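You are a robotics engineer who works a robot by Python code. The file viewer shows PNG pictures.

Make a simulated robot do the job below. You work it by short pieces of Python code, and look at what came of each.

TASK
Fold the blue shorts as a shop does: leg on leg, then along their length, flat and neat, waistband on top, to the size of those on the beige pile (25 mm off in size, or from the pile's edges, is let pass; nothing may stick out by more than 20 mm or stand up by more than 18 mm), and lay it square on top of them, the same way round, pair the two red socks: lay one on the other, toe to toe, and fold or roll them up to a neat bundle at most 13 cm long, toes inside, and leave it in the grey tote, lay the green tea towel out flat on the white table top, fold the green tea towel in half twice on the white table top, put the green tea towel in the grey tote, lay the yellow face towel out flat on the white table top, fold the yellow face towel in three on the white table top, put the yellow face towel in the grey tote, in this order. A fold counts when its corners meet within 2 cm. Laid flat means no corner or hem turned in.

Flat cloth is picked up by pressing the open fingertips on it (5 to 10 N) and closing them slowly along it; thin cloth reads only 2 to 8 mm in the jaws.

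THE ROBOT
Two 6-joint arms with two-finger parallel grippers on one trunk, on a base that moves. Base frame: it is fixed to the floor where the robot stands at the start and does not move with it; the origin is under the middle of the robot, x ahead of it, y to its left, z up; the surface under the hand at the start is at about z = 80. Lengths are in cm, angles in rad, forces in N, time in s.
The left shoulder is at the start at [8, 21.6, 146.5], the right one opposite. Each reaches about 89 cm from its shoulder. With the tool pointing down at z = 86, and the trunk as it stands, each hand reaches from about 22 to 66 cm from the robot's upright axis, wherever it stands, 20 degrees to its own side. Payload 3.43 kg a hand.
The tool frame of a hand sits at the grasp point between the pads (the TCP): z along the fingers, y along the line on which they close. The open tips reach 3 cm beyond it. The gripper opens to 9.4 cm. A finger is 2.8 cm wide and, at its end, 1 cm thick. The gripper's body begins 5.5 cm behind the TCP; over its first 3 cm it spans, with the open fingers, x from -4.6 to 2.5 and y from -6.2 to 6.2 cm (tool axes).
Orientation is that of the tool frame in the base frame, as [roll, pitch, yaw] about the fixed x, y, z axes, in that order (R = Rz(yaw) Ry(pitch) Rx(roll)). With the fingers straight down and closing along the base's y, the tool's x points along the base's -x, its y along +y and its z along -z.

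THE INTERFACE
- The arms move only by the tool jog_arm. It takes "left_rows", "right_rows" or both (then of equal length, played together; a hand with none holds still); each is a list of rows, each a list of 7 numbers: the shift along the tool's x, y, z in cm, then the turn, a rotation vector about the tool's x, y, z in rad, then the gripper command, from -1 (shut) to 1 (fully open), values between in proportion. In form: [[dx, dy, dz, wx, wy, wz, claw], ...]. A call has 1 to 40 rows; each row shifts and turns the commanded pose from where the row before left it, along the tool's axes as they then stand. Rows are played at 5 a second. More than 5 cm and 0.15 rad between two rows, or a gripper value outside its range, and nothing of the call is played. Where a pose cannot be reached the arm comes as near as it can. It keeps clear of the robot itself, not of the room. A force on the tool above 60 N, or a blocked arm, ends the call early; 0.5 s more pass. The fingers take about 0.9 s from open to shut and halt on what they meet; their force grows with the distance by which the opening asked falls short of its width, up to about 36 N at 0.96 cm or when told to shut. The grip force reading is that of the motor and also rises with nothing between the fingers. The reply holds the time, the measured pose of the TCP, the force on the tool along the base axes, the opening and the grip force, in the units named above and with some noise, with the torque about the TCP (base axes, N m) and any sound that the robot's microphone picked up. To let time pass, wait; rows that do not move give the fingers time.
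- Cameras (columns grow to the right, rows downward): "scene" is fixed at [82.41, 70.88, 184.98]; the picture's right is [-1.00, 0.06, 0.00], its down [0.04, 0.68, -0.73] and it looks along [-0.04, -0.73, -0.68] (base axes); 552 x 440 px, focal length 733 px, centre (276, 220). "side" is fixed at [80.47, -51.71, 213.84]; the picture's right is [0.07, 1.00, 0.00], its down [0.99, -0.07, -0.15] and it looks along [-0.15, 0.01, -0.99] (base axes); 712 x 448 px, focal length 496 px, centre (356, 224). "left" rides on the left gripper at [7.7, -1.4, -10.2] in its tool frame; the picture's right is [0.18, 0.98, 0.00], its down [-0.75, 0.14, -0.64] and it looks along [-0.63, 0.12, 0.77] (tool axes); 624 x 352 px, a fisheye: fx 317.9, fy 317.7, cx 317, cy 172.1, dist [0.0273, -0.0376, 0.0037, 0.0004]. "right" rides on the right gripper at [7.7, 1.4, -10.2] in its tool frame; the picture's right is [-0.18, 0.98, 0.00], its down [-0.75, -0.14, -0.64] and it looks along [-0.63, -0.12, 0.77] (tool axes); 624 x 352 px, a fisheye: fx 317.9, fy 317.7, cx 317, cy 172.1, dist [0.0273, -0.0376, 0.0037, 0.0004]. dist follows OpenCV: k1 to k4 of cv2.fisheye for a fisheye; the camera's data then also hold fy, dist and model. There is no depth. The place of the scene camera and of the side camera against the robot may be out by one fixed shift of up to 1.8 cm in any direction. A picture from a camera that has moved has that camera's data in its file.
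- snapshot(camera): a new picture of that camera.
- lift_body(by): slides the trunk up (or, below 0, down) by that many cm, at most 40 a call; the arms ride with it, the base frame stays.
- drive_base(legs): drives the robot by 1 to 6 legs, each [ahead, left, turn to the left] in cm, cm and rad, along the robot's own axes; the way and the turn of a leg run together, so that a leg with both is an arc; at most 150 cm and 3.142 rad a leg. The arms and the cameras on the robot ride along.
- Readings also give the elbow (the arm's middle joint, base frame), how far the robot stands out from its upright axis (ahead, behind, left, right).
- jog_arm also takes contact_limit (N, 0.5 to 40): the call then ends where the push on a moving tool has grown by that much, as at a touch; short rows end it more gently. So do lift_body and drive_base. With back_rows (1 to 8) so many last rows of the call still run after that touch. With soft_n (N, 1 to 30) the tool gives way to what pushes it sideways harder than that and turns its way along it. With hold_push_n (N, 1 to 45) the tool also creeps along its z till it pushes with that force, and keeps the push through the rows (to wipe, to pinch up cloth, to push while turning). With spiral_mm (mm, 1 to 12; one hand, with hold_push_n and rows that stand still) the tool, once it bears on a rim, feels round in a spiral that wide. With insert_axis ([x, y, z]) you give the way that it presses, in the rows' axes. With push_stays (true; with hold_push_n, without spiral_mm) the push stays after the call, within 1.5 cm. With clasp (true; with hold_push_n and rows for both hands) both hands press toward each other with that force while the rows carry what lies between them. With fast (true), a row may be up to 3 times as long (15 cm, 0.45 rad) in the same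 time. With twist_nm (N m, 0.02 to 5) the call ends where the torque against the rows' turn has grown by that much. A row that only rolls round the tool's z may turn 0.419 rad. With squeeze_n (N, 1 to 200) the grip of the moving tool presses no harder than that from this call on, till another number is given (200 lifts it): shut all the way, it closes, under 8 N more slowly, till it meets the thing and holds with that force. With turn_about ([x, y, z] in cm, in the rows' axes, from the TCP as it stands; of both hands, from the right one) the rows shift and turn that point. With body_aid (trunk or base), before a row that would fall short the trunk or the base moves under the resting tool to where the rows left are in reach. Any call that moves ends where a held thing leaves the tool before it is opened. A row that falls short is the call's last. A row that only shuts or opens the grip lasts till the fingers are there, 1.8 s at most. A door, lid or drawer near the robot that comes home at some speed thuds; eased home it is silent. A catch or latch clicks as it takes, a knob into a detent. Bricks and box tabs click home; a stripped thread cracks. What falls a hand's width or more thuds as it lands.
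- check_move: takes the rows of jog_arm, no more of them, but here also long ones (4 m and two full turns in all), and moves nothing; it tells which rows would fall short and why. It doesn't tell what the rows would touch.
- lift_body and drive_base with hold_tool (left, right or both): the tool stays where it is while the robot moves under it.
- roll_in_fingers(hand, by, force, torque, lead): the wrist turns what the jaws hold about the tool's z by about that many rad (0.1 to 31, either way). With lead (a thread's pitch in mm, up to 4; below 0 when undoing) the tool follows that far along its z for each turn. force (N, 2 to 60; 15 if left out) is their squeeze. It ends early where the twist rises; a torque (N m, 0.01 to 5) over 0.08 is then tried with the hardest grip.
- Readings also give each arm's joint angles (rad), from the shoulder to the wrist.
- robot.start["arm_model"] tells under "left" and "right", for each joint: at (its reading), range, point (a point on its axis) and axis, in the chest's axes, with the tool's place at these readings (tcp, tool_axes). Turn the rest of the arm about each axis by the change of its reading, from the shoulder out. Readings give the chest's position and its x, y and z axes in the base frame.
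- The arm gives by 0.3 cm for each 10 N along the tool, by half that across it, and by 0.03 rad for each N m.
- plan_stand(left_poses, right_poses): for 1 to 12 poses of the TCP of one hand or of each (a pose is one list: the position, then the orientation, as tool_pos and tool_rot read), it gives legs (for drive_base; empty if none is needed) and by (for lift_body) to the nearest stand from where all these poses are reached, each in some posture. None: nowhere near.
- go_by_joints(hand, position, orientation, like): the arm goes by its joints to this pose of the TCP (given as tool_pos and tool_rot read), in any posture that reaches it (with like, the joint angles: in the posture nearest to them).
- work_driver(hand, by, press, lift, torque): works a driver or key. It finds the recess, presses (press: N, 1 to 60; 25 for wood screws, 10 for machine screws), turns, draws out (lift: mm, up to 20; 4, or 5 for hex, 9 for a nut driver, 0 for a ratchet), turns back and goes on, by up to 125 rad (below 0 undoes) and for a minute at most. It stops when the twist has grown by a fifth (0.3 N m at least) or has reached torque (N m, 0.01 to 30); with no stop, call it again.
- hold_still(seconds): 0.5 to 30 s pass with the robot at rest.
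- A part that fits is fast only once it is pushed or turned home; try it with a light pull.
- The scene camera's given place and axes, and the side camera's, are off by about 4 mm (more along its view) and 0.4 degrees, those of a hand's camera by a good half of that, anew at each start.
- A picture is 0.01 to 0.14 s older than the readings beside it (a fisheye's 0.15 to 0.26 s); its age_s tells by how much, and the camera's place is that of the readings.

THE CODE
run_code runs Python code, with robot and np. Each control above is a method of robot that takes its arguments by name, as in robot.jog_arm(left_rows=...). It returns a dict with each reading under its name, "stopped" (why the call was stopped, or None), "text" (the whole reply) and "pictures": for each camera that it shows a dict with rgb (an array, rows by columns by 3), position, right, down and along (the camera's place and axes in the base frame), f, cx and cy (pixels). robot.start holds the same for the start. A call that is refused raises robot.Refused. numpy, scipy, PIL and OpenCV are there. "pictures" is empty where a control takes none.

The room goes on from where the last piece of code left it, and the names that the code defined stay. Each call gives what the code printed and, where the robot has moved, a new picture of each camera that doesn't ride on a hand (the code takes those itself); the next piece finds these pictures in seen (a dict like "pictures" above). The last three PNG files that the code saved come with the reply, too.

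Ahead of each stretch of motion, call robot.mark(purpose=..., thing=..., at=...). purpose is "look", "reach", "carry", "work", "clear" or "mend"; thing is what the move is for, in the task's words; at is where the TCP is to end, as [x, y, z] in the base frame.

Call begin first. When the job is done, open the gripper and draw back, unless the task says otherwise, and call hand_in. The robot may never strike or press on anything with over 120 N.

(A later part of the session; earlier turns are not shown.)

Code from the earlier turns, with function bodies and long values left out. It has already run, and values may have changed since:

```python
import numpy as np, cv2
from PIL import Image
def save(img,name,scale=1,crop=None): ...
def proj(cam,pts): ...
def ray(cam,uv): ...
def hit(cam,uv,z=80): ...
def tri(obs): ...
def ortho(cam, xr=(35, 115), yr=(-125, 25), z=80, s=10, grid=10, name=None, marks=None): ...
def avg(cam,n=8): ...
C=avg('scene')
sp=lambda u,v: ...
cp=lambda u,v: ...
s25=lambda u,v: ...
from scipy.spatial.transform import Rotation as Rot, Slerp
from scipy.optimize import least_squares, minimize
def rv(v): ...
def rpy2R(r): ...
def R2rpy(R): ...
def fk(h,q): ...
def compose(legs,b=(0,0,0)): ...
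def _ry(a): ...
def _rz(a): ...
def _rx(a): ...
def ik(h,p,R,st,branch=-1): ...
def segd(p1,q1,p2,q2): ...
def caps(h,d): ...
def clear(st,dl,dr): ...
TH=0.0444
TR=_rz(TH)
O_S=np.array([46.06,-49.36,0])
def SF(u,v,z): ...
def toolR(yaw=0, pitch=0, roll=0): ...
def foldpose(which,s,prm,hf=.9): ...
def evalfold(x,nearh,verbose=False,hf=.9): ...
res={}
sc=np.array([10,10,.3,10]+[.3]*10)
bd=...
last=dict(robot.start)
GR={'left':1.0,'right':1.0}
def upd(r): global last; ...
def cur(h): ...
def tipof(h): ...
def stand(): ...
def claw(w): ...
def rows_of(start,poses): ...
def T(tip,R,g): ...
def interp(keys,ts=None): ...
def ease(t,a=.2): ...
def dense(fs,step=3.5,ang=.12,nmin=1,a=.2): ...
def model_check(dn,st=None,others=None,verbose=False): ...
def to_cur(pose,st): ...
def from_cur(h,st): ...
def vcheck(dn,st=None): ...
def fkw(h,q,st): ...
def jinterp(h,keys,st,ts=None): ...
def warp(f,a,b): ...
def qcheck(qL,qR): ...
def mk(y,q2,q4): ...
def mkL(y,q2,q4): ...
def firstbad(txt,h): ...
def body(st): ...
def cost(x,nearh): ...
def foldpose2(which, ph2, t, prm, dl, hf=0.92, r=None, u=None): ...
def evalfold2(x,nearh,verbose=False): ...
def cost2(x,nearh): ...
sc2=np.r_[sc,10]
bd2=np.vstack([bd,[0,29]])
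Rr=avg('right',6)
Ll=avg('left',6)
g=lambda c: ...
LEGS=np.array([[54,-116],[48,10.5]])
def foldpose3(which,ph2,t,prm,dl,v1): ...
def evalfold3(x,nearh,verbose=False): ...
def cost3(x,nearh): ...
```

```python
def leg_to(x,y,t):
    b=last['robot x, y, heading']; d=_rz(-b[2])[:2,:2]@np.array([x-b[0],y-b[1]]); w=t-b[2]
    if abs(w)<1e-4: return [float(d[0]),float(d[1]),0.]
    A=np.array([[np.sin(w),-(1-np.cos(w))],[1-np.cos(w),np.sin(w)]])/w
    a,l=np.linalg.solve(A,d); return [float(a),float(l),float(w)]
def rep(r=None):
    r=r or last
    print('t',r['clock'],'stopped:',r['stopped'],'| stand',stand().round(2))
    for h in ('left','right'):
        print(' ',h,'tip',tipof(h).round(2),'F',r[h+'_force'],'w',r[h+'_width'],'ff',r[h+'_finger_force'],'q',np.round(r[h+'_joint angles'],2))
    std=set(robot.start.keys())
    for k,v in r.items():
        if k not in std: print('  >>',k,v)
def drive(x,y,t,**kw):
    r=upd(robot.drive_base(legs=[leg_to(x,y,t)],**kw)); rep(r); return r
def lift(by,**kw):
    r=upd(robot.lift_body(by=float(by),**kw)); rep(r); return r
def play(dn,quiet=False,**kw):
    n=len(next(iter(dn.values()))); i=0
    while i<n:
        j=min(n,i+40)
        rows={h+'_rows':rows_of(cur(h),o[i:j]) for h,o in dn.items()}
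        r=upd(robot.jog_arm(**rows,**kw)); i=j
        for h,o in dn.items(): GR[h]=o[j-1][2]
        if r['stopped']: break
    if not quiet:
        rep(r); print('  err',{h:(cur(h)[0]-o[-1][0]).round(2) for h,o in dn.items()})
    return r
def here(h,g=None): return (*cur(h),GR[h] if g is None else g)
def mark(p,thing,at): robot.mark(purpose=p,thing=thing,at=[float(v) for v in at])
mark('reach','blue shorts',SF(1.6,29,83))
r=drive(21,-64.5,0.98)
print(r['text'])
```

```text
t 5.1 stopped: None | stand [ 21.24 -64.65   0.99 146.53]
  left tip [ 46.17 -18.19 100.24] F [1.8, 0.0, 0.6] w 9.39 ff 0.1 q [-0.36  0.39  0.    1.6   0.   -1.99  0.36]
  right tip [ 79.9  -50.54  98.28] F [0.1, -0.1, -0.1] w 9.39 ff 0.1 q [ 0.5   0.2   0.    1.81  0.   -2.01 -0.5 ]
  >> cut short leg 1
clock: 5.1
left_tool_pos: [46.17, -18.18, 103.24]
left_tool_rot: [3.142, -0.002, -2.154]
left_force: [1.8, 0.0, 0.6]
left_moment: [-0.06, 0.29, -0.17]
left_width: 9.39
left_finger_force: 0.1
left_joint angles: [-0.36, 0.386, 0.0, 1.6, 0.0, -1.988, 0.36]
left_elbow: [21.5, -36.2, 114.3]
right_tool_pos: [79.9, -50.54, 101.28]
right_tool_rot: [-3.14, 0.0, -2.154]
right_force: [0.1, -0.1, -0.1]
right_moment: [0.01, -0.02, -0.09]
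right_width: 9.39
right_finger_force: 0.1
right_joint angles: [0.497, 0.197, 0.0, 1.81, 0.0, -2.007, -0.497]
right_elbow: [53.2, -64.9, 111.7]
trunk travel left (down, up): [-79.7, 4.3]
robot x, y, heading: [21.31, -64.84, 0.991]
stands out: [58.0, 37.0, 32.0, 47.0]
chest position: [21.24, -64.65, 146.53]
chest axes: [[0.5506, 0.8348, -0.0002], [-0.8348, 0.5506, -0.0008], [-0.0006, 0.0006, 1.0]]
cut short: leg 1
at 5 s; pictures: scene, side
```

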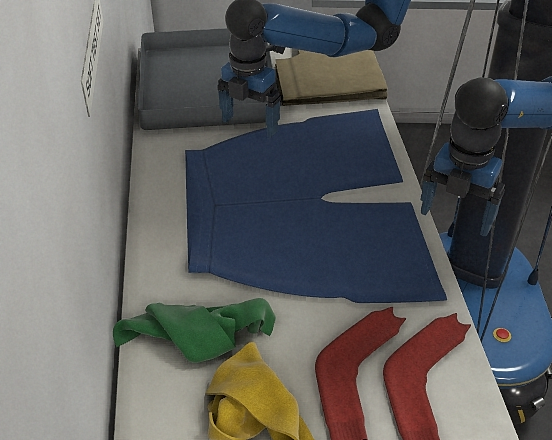

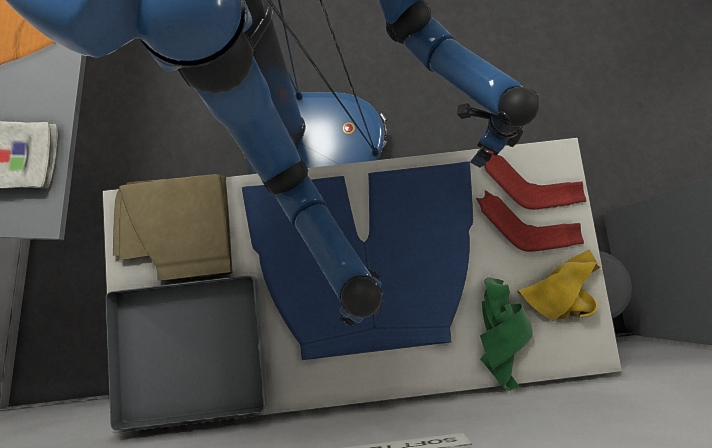

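```python
S=avg('side',4); C=avg('scene',4)
save(g(C),'c.png',3.5,(370,0,552,440)); save(g(S),'s.png',5,(220,0,420,200))
Ll=avg('left',2); Rr=avg('right',2)
save(np.vstack([Ll['rgb'],Rr['rgb']]),'hands.png',1.5)
```

```text
at 5 s; pictures: c.png, s.png, hands.png
```

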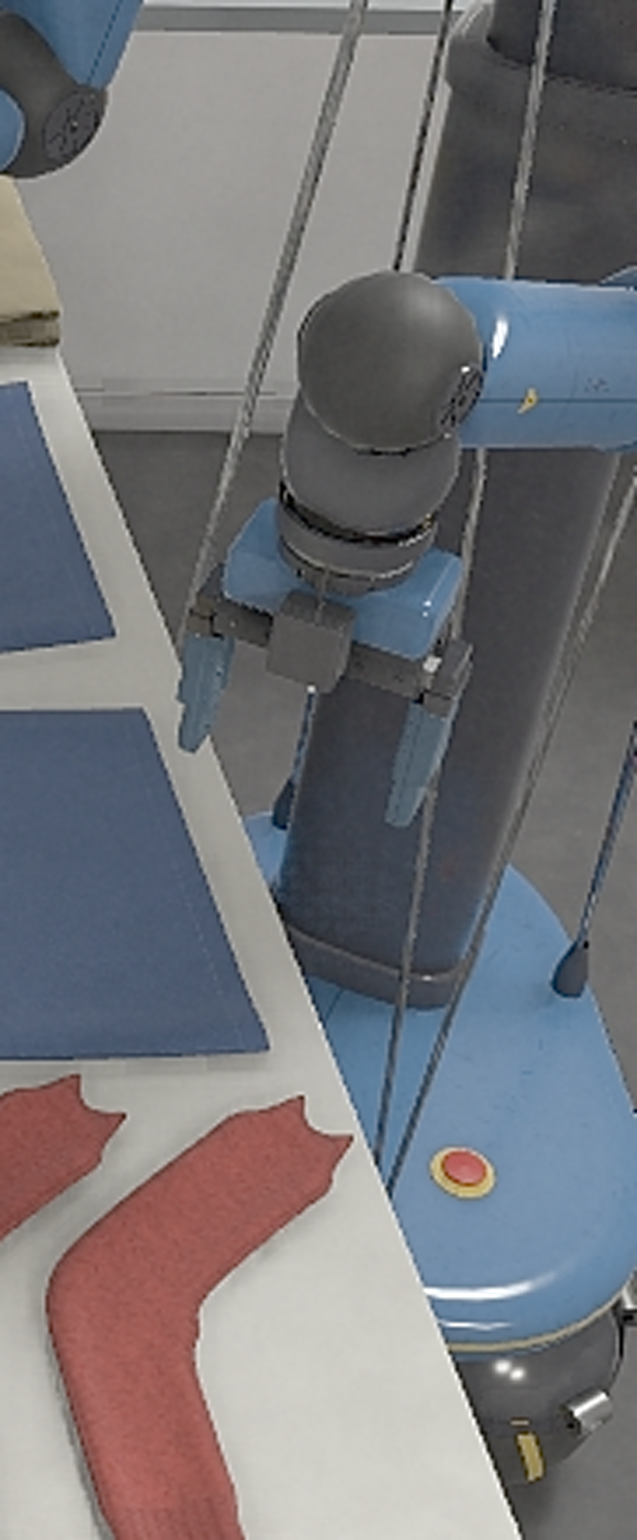

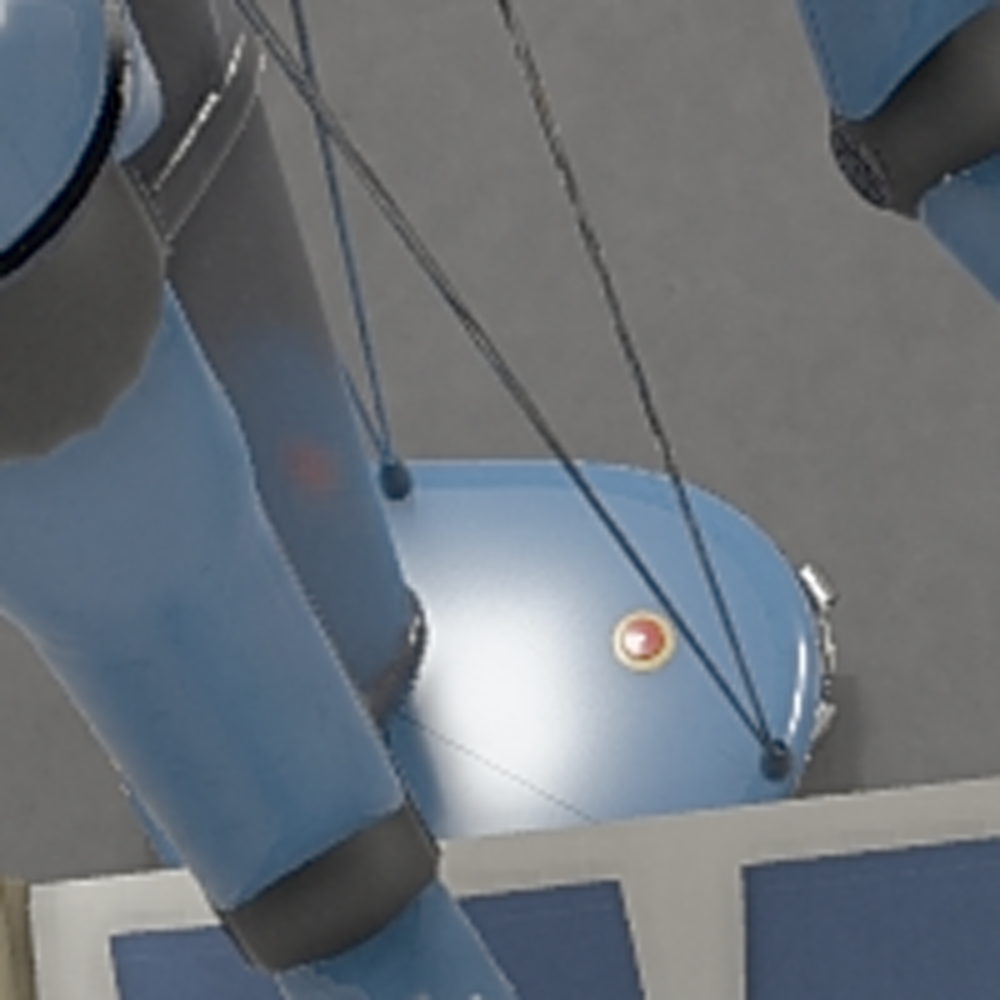

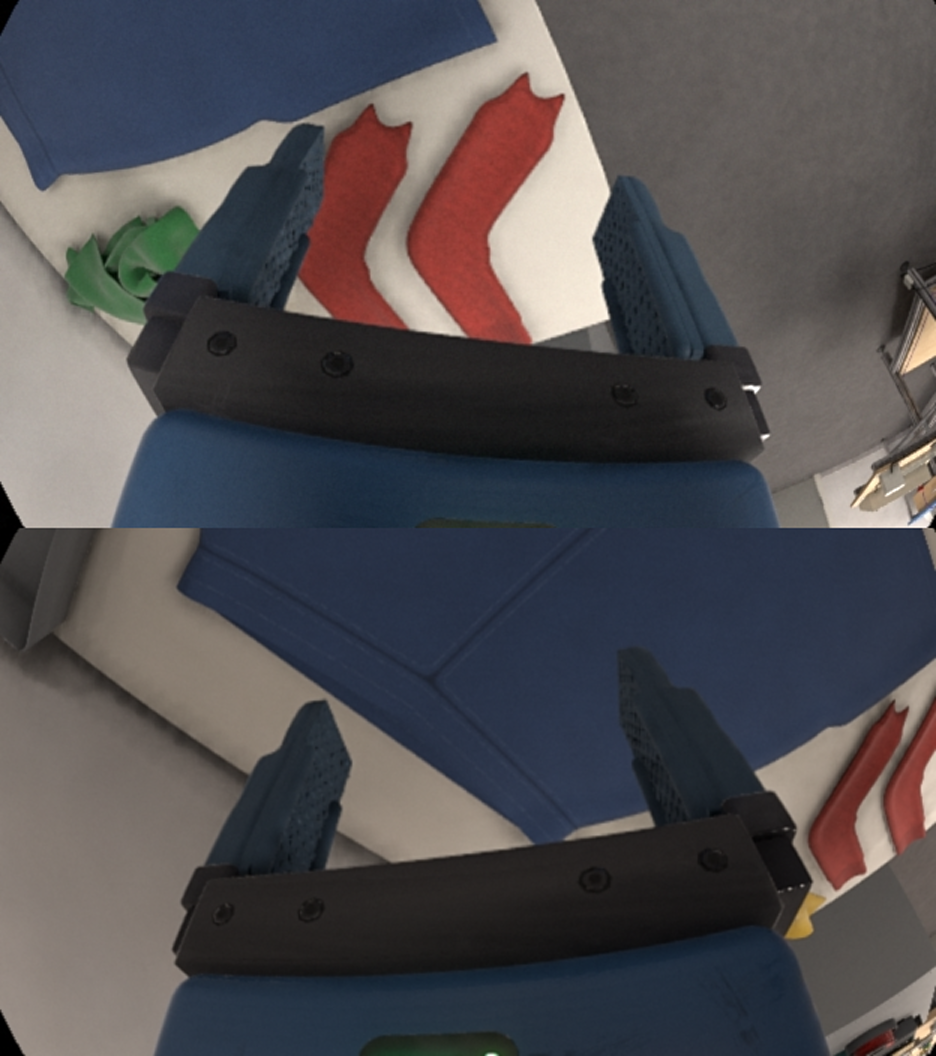

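```python
st=stand(); stl=st.copy(); stl[3]-=15
GL=SF(1.6,29.0,80); GRr=SF(46.4,16.9,80)
RL=toolR(TH,0,0); RR=toolR(TH,.06,0)
for h,tip,R in (('left',GL,RL),('right',GRr,RR)):
    q,m,d=ik(h,tip-3*R[:,2],R,stl); print(h,q.round(2),m,d['over'])
fs={'left':jinterp('left',[here('left'),T(GL+[0,0,17.5],RL,claw(4))],st),'right':jinterp('right',[here('right'),T(GRr+[0,0,17.5],RR,claw(4))],st)}
dn=dense(fs); print(len(dn['left']),model_check(dn)); t=vcheck(dn); print(t)
if 'short' not in t:
    mark('reach','blue shorts',GL+[0,0,3])
    play(dn); lift(-15)
    Ll=avg('left',2); Rr=avg('right',2)
    save(np.vstack([Ll['rgb'],Rr['rgb']]),'hands.png',1.5)
```

```text
left [-0.4   0.32  0.    1.52  0.   -1.85 -0.54] 0.15961611874741033 -13.931936890103259
right [ 0.29  0.86  0.    0.6  -0.04 -1.41  0.66] 0.1203849014685872 -1.203849014685872
10 ((np.float64(0.02), 'right', 0, array([ 0.5 ,  0.22,  0.  ,  1.78, -0.  , -1.99, -0.46]), np.float64(-19.6)), (np.float64(15.1), 'Lfa-col', 9))
every row is in reach
t 7.8 stopped: None | stand [ 21.35 -64.69   0.99 146.53]
  left tip [ 46.45 -20.37  97.49] F [-0.6, -0.3, 1.4] w 3.92 ff 0.1 q [-0.4   0.34  0.    1.58 -0.   -1.93 -0.55]
  right tip [ 91.74 -30.48  97.45] F [-0.6, 0.1, 0.9] w 4.14 ff 0.0 q [ 0.29  0.83  0.    0.74 -0.03 -1.52  0.65]
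  >> left joints allow a turn about the tool's z of [2.443, -3.491]
  >> right joints allow a turn about the tool's z of [2.269, -3.665]
  err {'left': array([ 0.09, -0.04, -0.01]), 'right': array([ 0.09, -0.07, -0.05])}
t 10.2 stopped: None | stand [ 21.32 -64.74   0.99 131.51]
  left tip [ 46.43 -20.38  82.61] F [0.7, 1.6, -0.1] w 3.92 ff 0.0 q [-0.4   0.34  0.    1.59 -0.   -1.93 -0.55]
  right tip [ 91.73 -30.49  82.57] F [-0.1, -0.2, 0.5] w 4.14 ff 0.0 q [ 0.29  0.83  0.    0.74 -0.03 -1.52  0.65]
at 10 s; pictures: scene, side, hands.png
```

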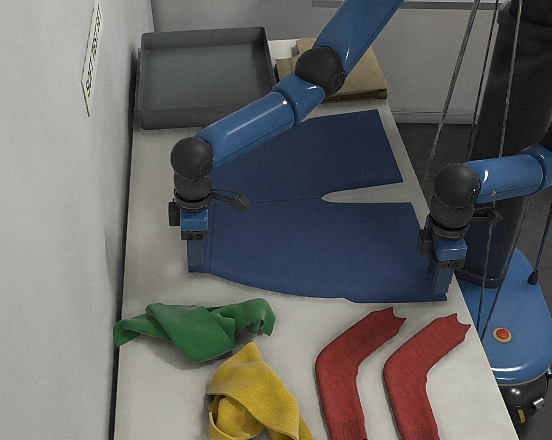

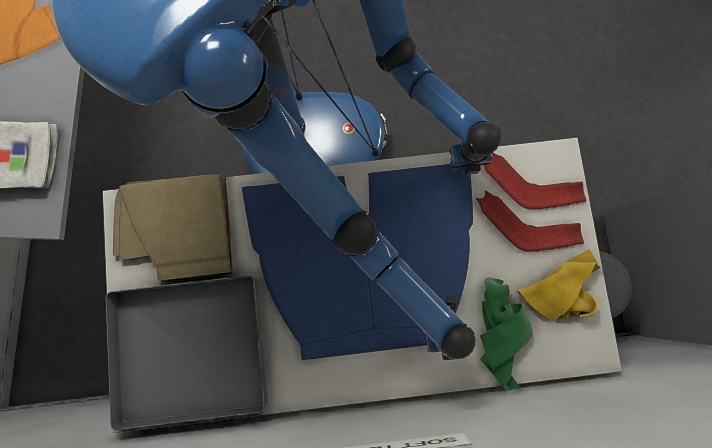

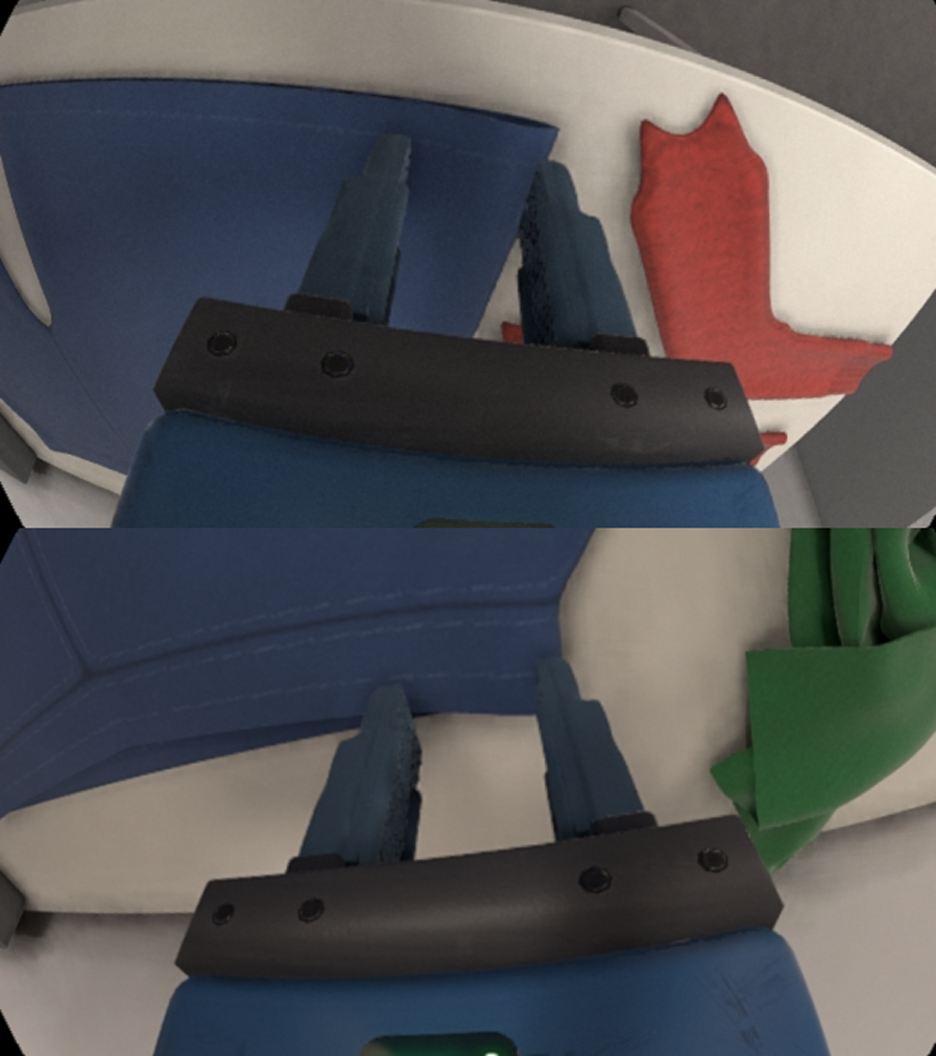

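```python
def fingers_outline(tip,R,w):
    out=[]
    for sg in (-1,1):
        out.append([tip+R@np.array([a,sg*(w/2+b),0]) for a,b in ((-1.4,0),(1.4,0),(1.4,1),(-1.4,1))])
    return out
def orthoc(cam,c,half=8,z=80,s=35,polys=(),grid=2,gam=.7):
    xr=(c[0]-half,c[0]+half); yr=(c[1]-half,c[1]+half)
    cc=dict(cam); cc['rgb']=255*(np.asarray(cam['rgb'])/255.)**gam
    im=ortho(cc,xr,yr,z,s,grid)
    for pl in polys:
        cv2.polylines(im,[np.array([[(yr[1]-p[1])*s,(xr[1]-p[0])*s] for p in pl]).astype(np.int32)],True,(255,255,0),1)
    return im
a=orthoc(Ll,GL,z=80.2,polys=fingers_outline(GL,RL,3.9)); b=orthoc(Rr,GRr,z=80.4,polys=fingers_outline(GRr,RR,4.1))
Image.fromarray(np.hstack([a,b])).save('o.png')
print(hit(Ll,(622/1.5,14/1.5),0))
```

```text
[48.32866163 10.145021    0.        ]
at 10 s; pictures: o.png
```

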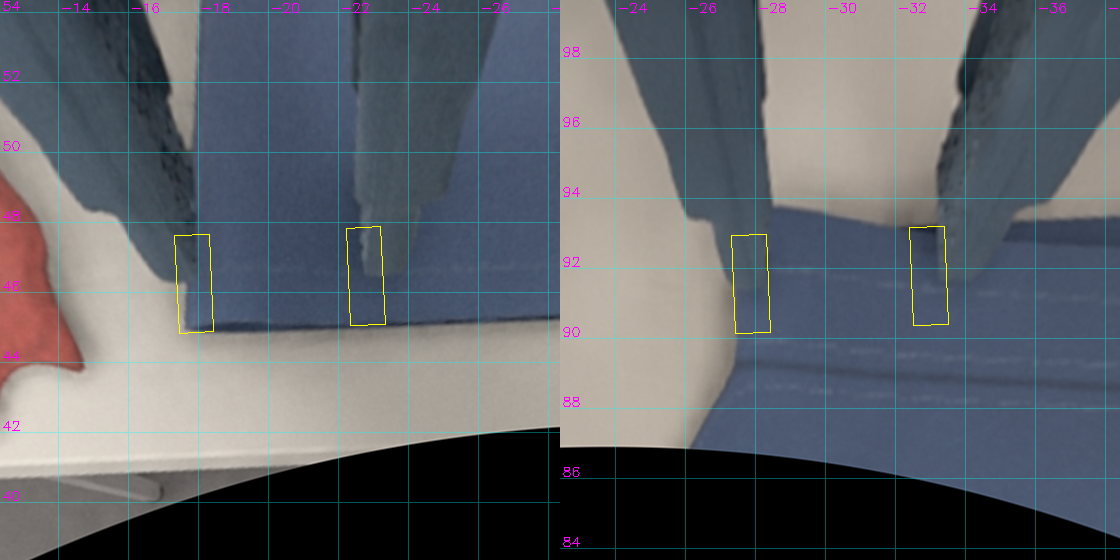

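```python
GL=GL+[.3,0,0]
dn=dense({'left':interp([here('left'),T(GL+[0,0,.8],RL,claw(4))]),'right':interp([here('right'),T(GRr+[0,0,1.0],RR,claw(4))])},step=1.0,nmin=2)
play(dn)
r=play({h:[here(h)]*6 for h in ('left','right')},hold_push_n=7)
def handpics(name='hands.png',sc=1.5,gam=.75):
    global Ll,Rr
    Ll=avg('left',2); Rr=avg('right',2)
    save(255*(np.vstack([Ll['rgb'],Rr['rgb']])/255.)**gam,name,sc)
handpics()
```

```text
t 10.9 stopped: None | stand [ 21.34 -64.7    0.99 131.51]
  left tip [ 46.73 -20.26  80.7 ] F [0.7, -0.8, 1.0] w 3.92 ff 0.0 q [-0.4   0.33  0.    1.54  0.   -1.87 -0.54]
  right tip [ 91.65 -30.45  80.89] F [-0.5, 0.2, -0.1] w 4.14 ff 0.0 q [ 0.28  0.84  0.    0.67 -0.04 -1.46  0.67]
  >> left joints allow a turn about the tool's z of [2.443, -3.491]
  >> right joints allow a turn about the tool's z of [2.269, -3.665]
  err {'left': array([ 0.05,  0.07, -0.1 ]), 'right': array([-0.02, -0.03, -0.11])}
t 12.3 stopped: None | stand [ 21.22 -64.82   0.99 131.52]
  left tip [ 46.65 -20.31  80.24] F [1.0, -0.1, 7.9] w 3.89 ff 0.2 q [-0.4   0.33  0.    1.52  0.   -1.85 -0.54]
  right tip [ 91.71 -30.39  80.43] F [-1.0, -0.7, 5.6] w 4.03 ff 0.1 q [ 0.28  0.86  0.    0.62 -0.04 -1.42  0.67]
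  >> left_mean force [1.36, -0.06, 2.82]
  >> right_mean force [-1.12, -0.63, 3.81]
  >> left joints allow a turn about the tool's z of [2.443, -3.491]
  >> right joints allow a turn about the tool's z of [2.269, -3.665]
  err {'left': array([-0.09, -0.06, -0.46]), 'right': array([ 0.06,  0.06, -0.46])}
at 12 s; pictures: scene, side, hands.png
```

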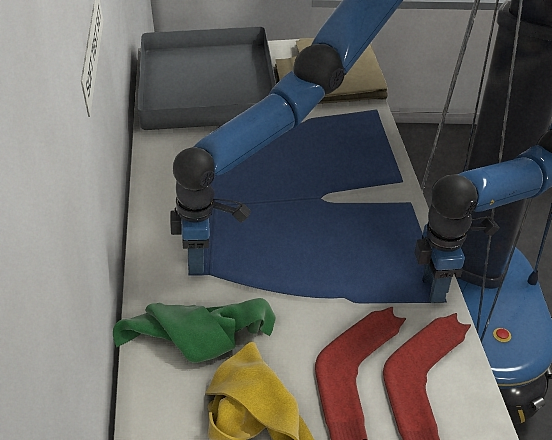

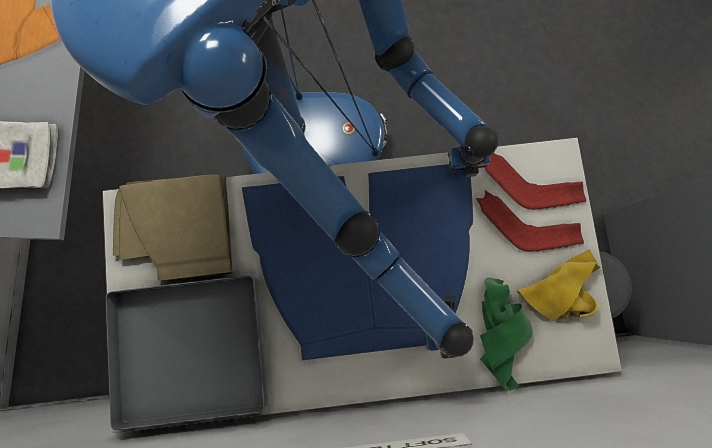

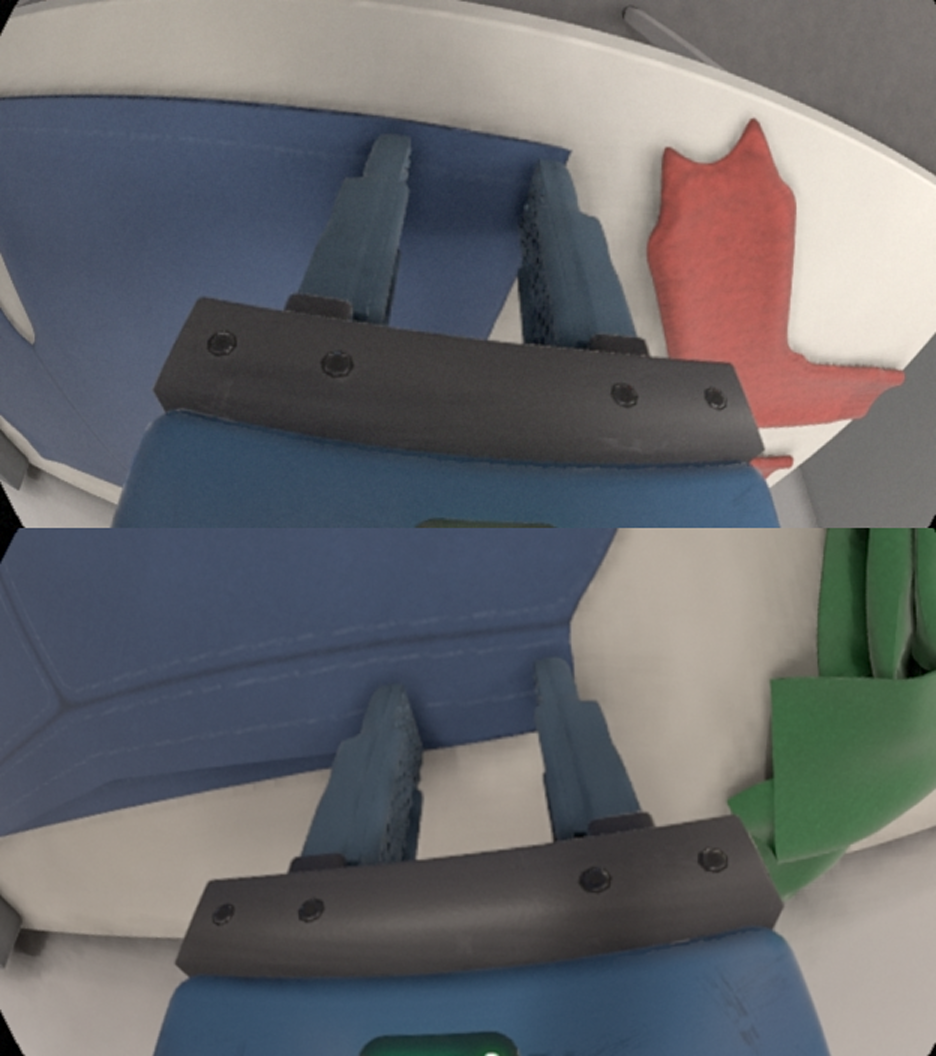

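```python
def close_rows(h,w0,shift=np.zeros(3),stepw=.6,pre=0,post=2):
    p,R=cur(h); n=int(np.ceil((w0-1.0)/stepw)); ws=list(np.linspace(w0,1.2,n+1)[1:])+[0]
    out=[(p,R,claw(w0))]*pre; wp=w0
    for w in ws:
        out.append((p+np.asarray(shift)*(1-(.5*(wp+w))/w0),R,claw(w))); wp=w
    out+=[(p+np.asarray(shift)*.92,R,-1.)]*post
    return out
shf=TR@np.array([0,-1.9,0])
r=play({'left':close_rows('left',4,shf,pre=1),'right':close_rows('right',4,shf,pre=1)},hold_push_n=7)
handpics()
```

```text
t 14.3 stopped: None | stand [ 21.2  -64.77   0.99 131.51]
  left tip [ 46.82 -22.02  80.25] F [0.5, 1.0, 7.3] w 0.66 ff 13.4 q [-0.44  0.3   0.    1.56 -0.01 -1.86 -0.5 ]
  right tip [ 91.72 -31.98  80.44] F [-0.5, 1.6, 7.4] w 0.84 ff 35.8 q [ 0.3   0.8   0.    0.73 -0.04 -1.48  0.64]
  >> left joints allow a turn about the tool's z of [2.443, -3.491]
  >> right joints allow a turn about the tool's z of [2.269, -3.665]
  err {'left': array([0.11, 0.01, 0.01]), 'right': array([-0.07,  0.16,  0.01])}
at 14 s; pictures: scene, side, hands.png
```

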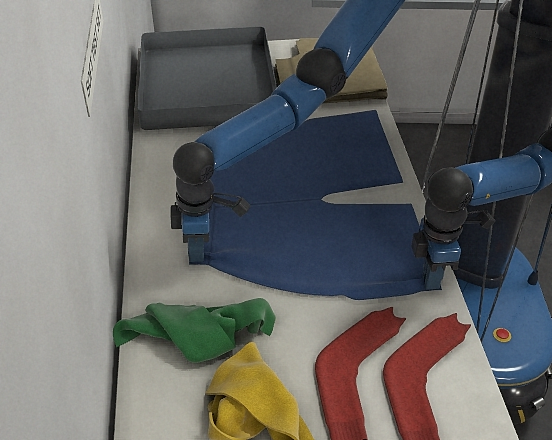

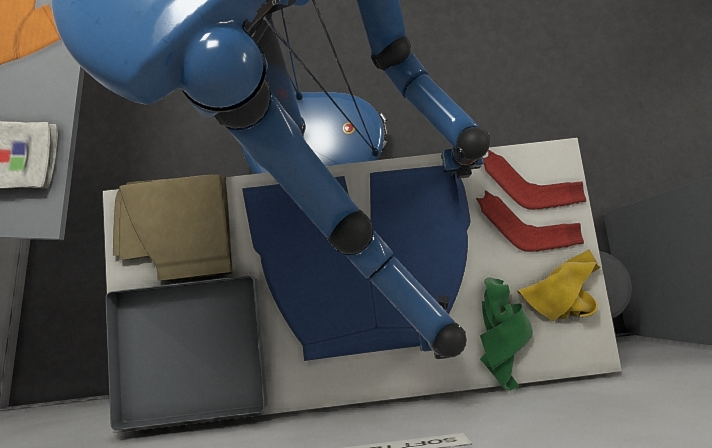

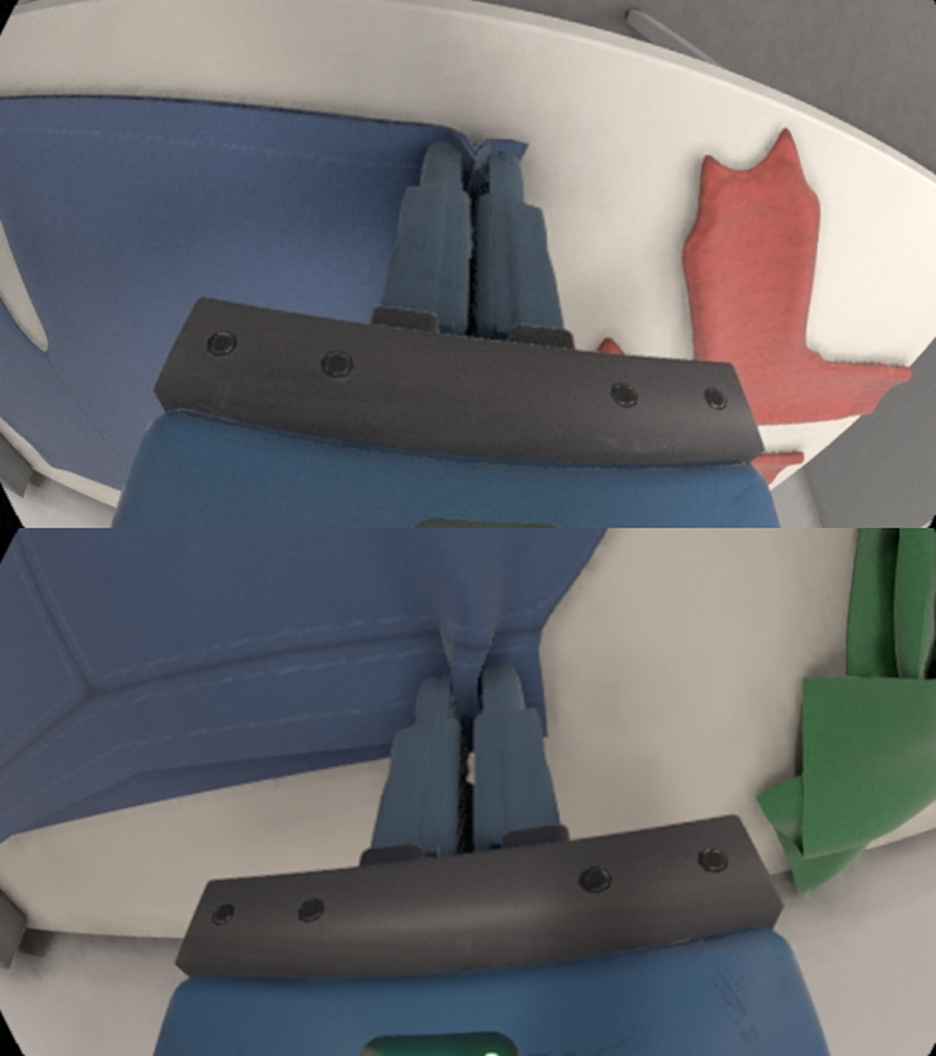

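```python
def toSF(p): return TR.T@(np.asarray(p)-O_S)
print(toSF(tipof('left')),toSF(tipof('right')))
st=stand()
uL,uR=toSF(tipof('left'))[0],toSF(tipof('right'))[0]
def keys4(x):
    dl,dx,vL,vR=x[:4]
    K={}
    for h,u,r,v1,hh,prm in (('left',uL,27,vL,20.,x[4:8]),('right',uR,14.9,vR,9.,x[8:12])):
        K[h]=[T(SF(u,v1,80+hh),toolR(TH,prm[0],prm[1]),-1),T(SF(u,v1-dl,80+hh),toolR(TH,prm[0],prm[1]),-1),T(SF(u,-r,80.7),toolR(TH,prm[2],prm[3]),-1)]
    return K
def ev4(x,verbose=False):
    K=keys4(x); st2=st.copy(); st2[:2]-=x[0]*TR[:2,1]; ms=[np.linalg.norm(LEGS-st2[:2],axis=1).min()-35]
    for s_,a,b in ((st,{h:here(h) for h in K},{h:K[h][0] for h in K}),(st2,{h:K[h][1] for h in K},{h:K[h][2] for h in K})):
        for t in (.33,.66,1):
            ds={}
            for h in K:
                p=a[h][0]*(1-t)+b[h][0]*t; R=a[h][1]@rv(t*Rot.from_matrix(a[h][1].T@b[h][1]).as_rotvec())
                q,m,d=ik(h,p,R,s_); ds[h]=d; ms.append(20*m)
                if verbose: print(t,h,q.round(2),round(m,2),end=' | ')
            c=clear(s_,ds['left'],ds['right']); ms.append(c[0])
            if verbose: print(c)
    return np.array(ms)
def c4(x):
    return 2*(np.maximum(0,2.5-ev4(x))**2).sum()+15*(x[6]**2+x[10]**2)+2*(x[4]**2+x[8]**2)+10*((x[7]-.55)**2+(x[11]-.55)**2)+2*((x[5]-.3)**2+(x[9]-.3)**2)+.01*(x[2]-x[0]/2)**2+(x[3]-x[0]/2)**2
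s4=np.array([10,10,10,10]+[.3]*8)
o=minimize(lambda y:c4(y*s4),np.array([22,0,11,11,.8,.1,.1,-.3,.1,.35,0,.55])/s4,method='L-BFGS-B',bounds=np.array([(10,23),(0,0),(0,16),(0,12)]+[(-1.3,1.3)]*8)/s4[:,None],options=dict(eps=1e-3))
X4=o.x*s4; print(o.fun,X4.round(2)); ev4(X4,True)
```

```text
[ 1.97720503 27.27517852 80.25011675] [46.3850408  15.3353686  80.43595178]
13.140823005610653 [23.    0.   15.51 11.5   0.6   0.34  0.11 -0.53  0.02  0.31 -0.    0.55]
0.33 left [-0.52  0.17  0.    1.93 -0.02 -1.88 -0.46] 0.13 | 0.33 right [ 0.36  0.7   0.    0.99  0.06 -1.6   0.59] 0.41 | (np.float64(4.489007592128786), 'Lelbow-table')
0.66 left [-0.63  0.09  0.    2.22 -0.07 -1.86 -0.41] 0.15 | 0.66 right [ 0.42  0.65  0.    1.16  0.16 -1.68  0.56] 0.33 | (np.float64(3.7435783251439716), 'Lelbow-table')
1 left [-0.79  0.04  0.    2.45 -0.19 -1.82 -0.37] 0.12 | 1 right [ 0.48  0.62  0.    1.3   0.27 -1.75  0.54] 0.26 | (np.float64(3.443037925864104), 'Lelbow-table')
0.33 left [-0.83  0.03  0.    2.29  0.02 -1.89 -0.17] 0.12 | 0.33 right [ 0.53  0.57  0.    1.28  0.35 -1.66  0.48] 0.34 | (np.float64(3.436729053810609), 'Lelbow-table')
0.66 left [-0.85  0.04  0.    2.08  0.28 -1.85 -0.  ] 0.12 | 0.66 right [ 0.58  0.52  0.    1.24  0.43 -1.58  0.41] 0.43 | (np.float64(3.464981525474087), 'Lelbow-table')
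1 left [-0.87  0.07  0.    1.78  0.54 -1.74  0.08] 0.1 | 1 right [ 0.63  0.49  0.    1.18  0.52 -1.49  0.32] 0.51 | (np.float64(3.6563938748369935), 'Lelbow-table')
at 14 s; pictures: none, as the robot has not moved
```

```python
def carry_pose(k,s1,s2):
    B=_rz(s2[2]-s1[2]); return (B@(k[0]-np.array([s1[0],s1[1],s1[3]]))+np.array([s2[0],s2[1],s2[3]]),B@k[1],k[2])
def keys5(x):
    st2=st+np.array([x[0],x[1],x[2],0]); K={}
    for h,u,r,prm in (('left',uL,27,x[3:11]),('right',uR,14.9,x[11:19])):
        k1=T(SF(u+prm[0],prm[1],80+prm[2]),toolR(TH+prm[7],prm[3],prm[4]),-1)
        K[h]=[k1,carry_pose(k1,st,st2),T(SF(u,-r,80.7),toolR(TH,prm[5],prm[6]),-1)]
    return K,st2
def ev5(x,verbose=False):
    K,st2=keys5(x); ms=[np.linalg.norm(LEGS-st2[:2],axis=1).min()-35]
    for s_,a,b in ((st,{h:here(h) for h in K},{h:K[h][0] for h in K}),(st2,{h:K[h][1] for h in K},{h:K[h][2] for h in K})):
        for t in (.33,.66,1):
            ds={}
            for h in K:
                p=a[h][0]*(1-t)+b[h][0]*t; R=a[h][1]@rv(t*Rot.from_matrix(a[h][1].T@b[h][1]).as_rotvec())
                q,m,d=ik(h,p,R,s_); ds[h]=d; ms.append(20*m)
                if verbose: print(t,h,q.round(2),round(m,2),end=' | ')
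            c=clear(s_,ds['left'],ds['right']); ms.append(c[0])
            if verbose: print(c)
    return np.array(ms)
def c5(x,verbose=False):
    K,st2=keys5(x); c=2*(np.maximum(0,2.0-ev5(x))**2).sum()
    for h,u,r,prm,hh in (('left',uL,27,x[3:11],20),('right',uR,14.9,x[11:19],9)):
        for k in K[h][:2]:
            t=toSF(k[0]+3*k[1][:,2]); c+=.3*(t[0]-u)**2+3*max(0,np.hypot(t[1],t[2]-80)-(r-.5))**2
            if verbose: print(h,t.round(1))
        c+=.1*(prm[2]-hh)**2+15*prm[5]**2+2*prm[3]**2+12*(prm[6]-.4)**2+2*(prm[4]-.3)**2+10*prm[7]**2
    return c
s5=np.array([10,10,.3]+[3,10,5,.3,.3,.3,.3,.3]*2)
x0=np.array([-5,-30,.15, 0,15,20,.6,.3,.1,0,0, 0,11,9,0,.3,0,.5,0])
b5=np.array([(-15,3),(-50,0),(-.3,.5)]+[(-3,3),(-5,25),(7,26)]+[(-1.3,1.3)]*5+[(-3,3),(-5,25),(7,26)]+[(-1.3,1.3)]*5)
o=minimize(lambda y:c5(y*s5),x0/s5,method='L-BFGS-B',bounds=b5/s5[:,None],options=dict(eps=1e-3))
X5=o.x*s5; print(o.fun,X5.round(2)); c5(X5,True); print(ev5(X5,True)[0]); print(keys5(X5)[1])
```

```text
6.550393561184557 [  2.75 -29.83   0.06   0.25  15.42  19.59   0.55   0.37   0.09  -0.25  -0.02   0.23  12.67   7.    -0.     0.3   -0.     0.4   -0.  ]
left [ 2.2 15.4 99.6]
left [  1.7 -12.8  99.6]
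right [46.6 12.7 87. ]
right [ 46.2 -12.7  87. ]
0.33 left [-0.53  0.18  0.    1.92 -0.04 -1.88 -0.46] 0.12 | 0.33 right [ 0.36  0.72  0.    0.94  0.06 -1.57  0.59] 0.43 | (np.float64(4.559742143942373), 'Lelbow-table')
0.66 left [-0.65  0.1   0.    2.2  -0.1  -1.88 -0.43] 0.13 | 0.66 right [ 0.41  0.68  0.    1.08  0.16 -1.63  0.56] 0.37 | (np.float64(3.8482734468329056), 'Lelbow-table')
1 left [-0.81  0.06  0.    2.42 -0.23 -1.85 -0.4 ] 0.15 | 1 right [ 0.46  0.65  0.    1.19  0.27 -1.69  0.53] 0.32 | (np.float64(3.5768374384548167), 'Lelbow-table')
0.33 left [-0.85  0.05  0.    2.27 -0.09 -1.91 -0.25] 0.1 | 0.33 right [ 0.49  0.61  0.    1.18  0.3  -1.62  0.52] 0.38 | (np.float64(3.5471512701756183), 'Lelbow-table')
0.66 left [-0.87  0.06  0.    2.08  0.08 -1.91 -0.12] 0.1 | 0.66 right [ 0.51  0.58  0.    1.16  0.33 -1.56  0.5 ] 0.45 | (np.float64(3.603131083225037), 'Lelbow-table')
1 left [-0.89  0.1   0.    1.83  0.27 -1.86 -0.03] 0.08 | 1 right [ 0.53  0.55  0.    1.13  0.36 -1.49  0.48] 0.52 | (np.float64(3.825237694024679), 'Lelbow-table')
1.8870998614879113
[ 23.95456337 -94.60070389   1.05516852 131.51      ]
at 14 s; pictures: none, as the robot has not moved
```

```python
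K,st2=keys5(X5)
def mid(a,b,t,dp=(0,0,0)):
    return (a[0]*(1-t)+b[0]*t+np.asarray(dp,float),a[1]@rv(t*Rot.from_matrix(a[1].T@b[1]).as_rotvec()),a[2]*(1-t)+b[2]*t)
fs={'left':interp([here('left'),mid(here('left'),K['left'][0],.5,[0,3,0]),K['left'][0]]),'right':interp([here('right'),mid(here('right'),K['right'][0],.5,[0,.6,0]),K['right'][0]])}
dn=dense(fs,step=2.5); print(len(dn['left']),model_check(dn)); t=vcheck(dn); print(t)
if 'short' not in t:
    mark('work','blue shorts',K['left'][2][0])
    play(dn); handpics()
```

```text
12 ((np.float64(0.13), 'left', 3, array([-0.48,  0.21,  0.  ,  1.9 , -0.02, -1.88, -0.51]), np.float64(-22.5)), (np.float64(3.6), 'Lelbow-table', 11))
every row is in reach
t 17.2 stopped: None | stand [ 21.35 -64.7    0.99 131.51]
  left tip [ 47.54 -33.78  99.24] F [1.9, 0.7, -2.0] w 0.62 ff 12.5 q [-0.8   0.05  0.    2.42 -0.21 -1.84 -0.4 ]
  right tip [ 92.15 -34.76  86.59] F [-2.1, 0.4, -1.0] w 0.84 ff 36.6 q [ 0.46  0.64  0.    1.18  0.26 -1.68  0.53]
  >> left joints allow a turn about the tool's z of [2.618, -3.316]
  >> right joints allow a turn about the tool's z of [2.443, -3.491]
  err {'left': array([-0.07,  0.11, -0.34]), 'right': array([ 0.09, -0.11, -0.41])}
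at 17 s; pictures: scene, side, hands.png
```

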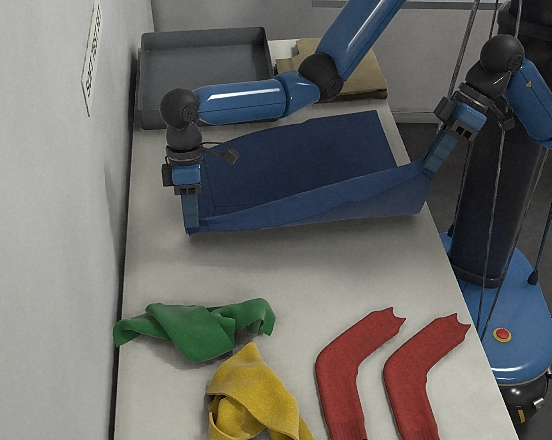

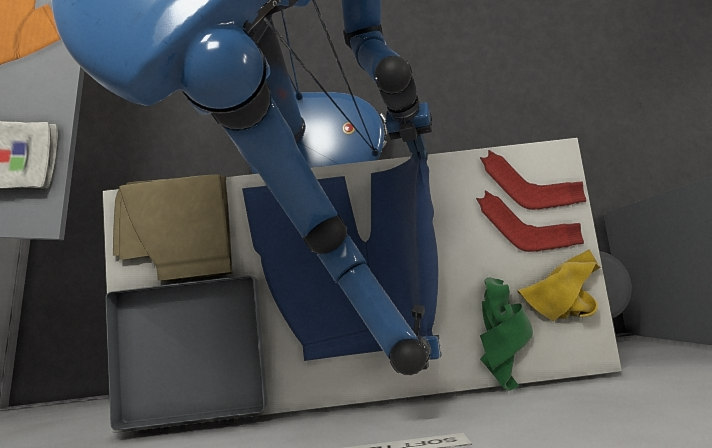

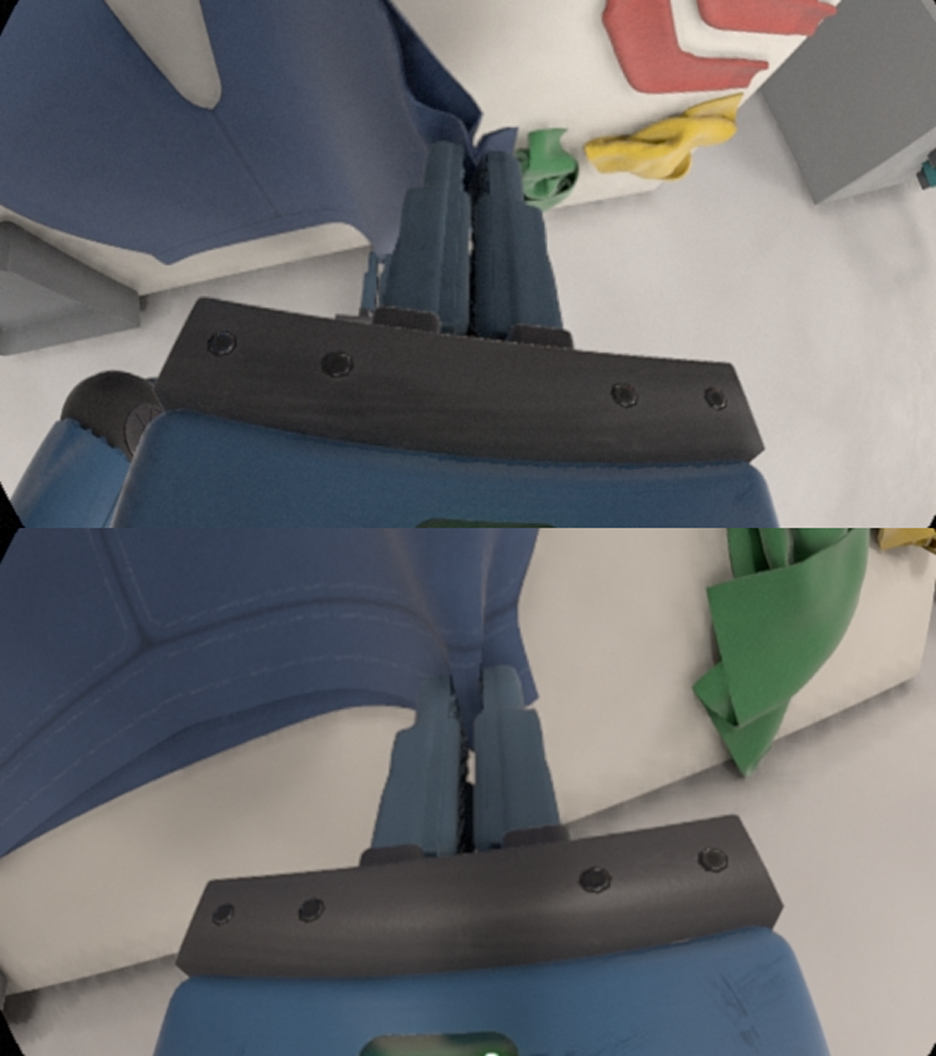

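```python
r=drive(st2[0]+.1,st2[1],st2[2]); print(toSF(tipof('left')),toSF(tipof('right')))
handpics()
S=avg('side',3); C=avg('scene',3)
a=ortho(S,(38,100),(-90,-35),80.2,12,5); b=ortho(C,(38,100),(-90,-35),80.2,12,5); Image.fromarray(np.hstack([a,b])).save('o.png')
```

```text
t 19.9 stopped: None | stand [ 23.84 -94.13   1.05 131.51]
  left tip [ 47.77 -61.49  99.15] F [3.3, -1.2, -1.2] w 0.62 ff 11.7 q [-0.8   0.04  0.    2.42 -0.21 -1.84 -0.4 ]
  right tip [ 92.42 -59.46  86.49] F [-1.1, -1.6, 0.4] w 0.84 ff 35.7 q [ 0.46  0.64  0.    1.18  0.26 -1.68  0.53]
[  1.17367182 -12.19424261  99.14656241] [ 45.86632019 -12.14362873  86.48925143]
at 20 s; pictures: scene, side, hands.png, o.png
```

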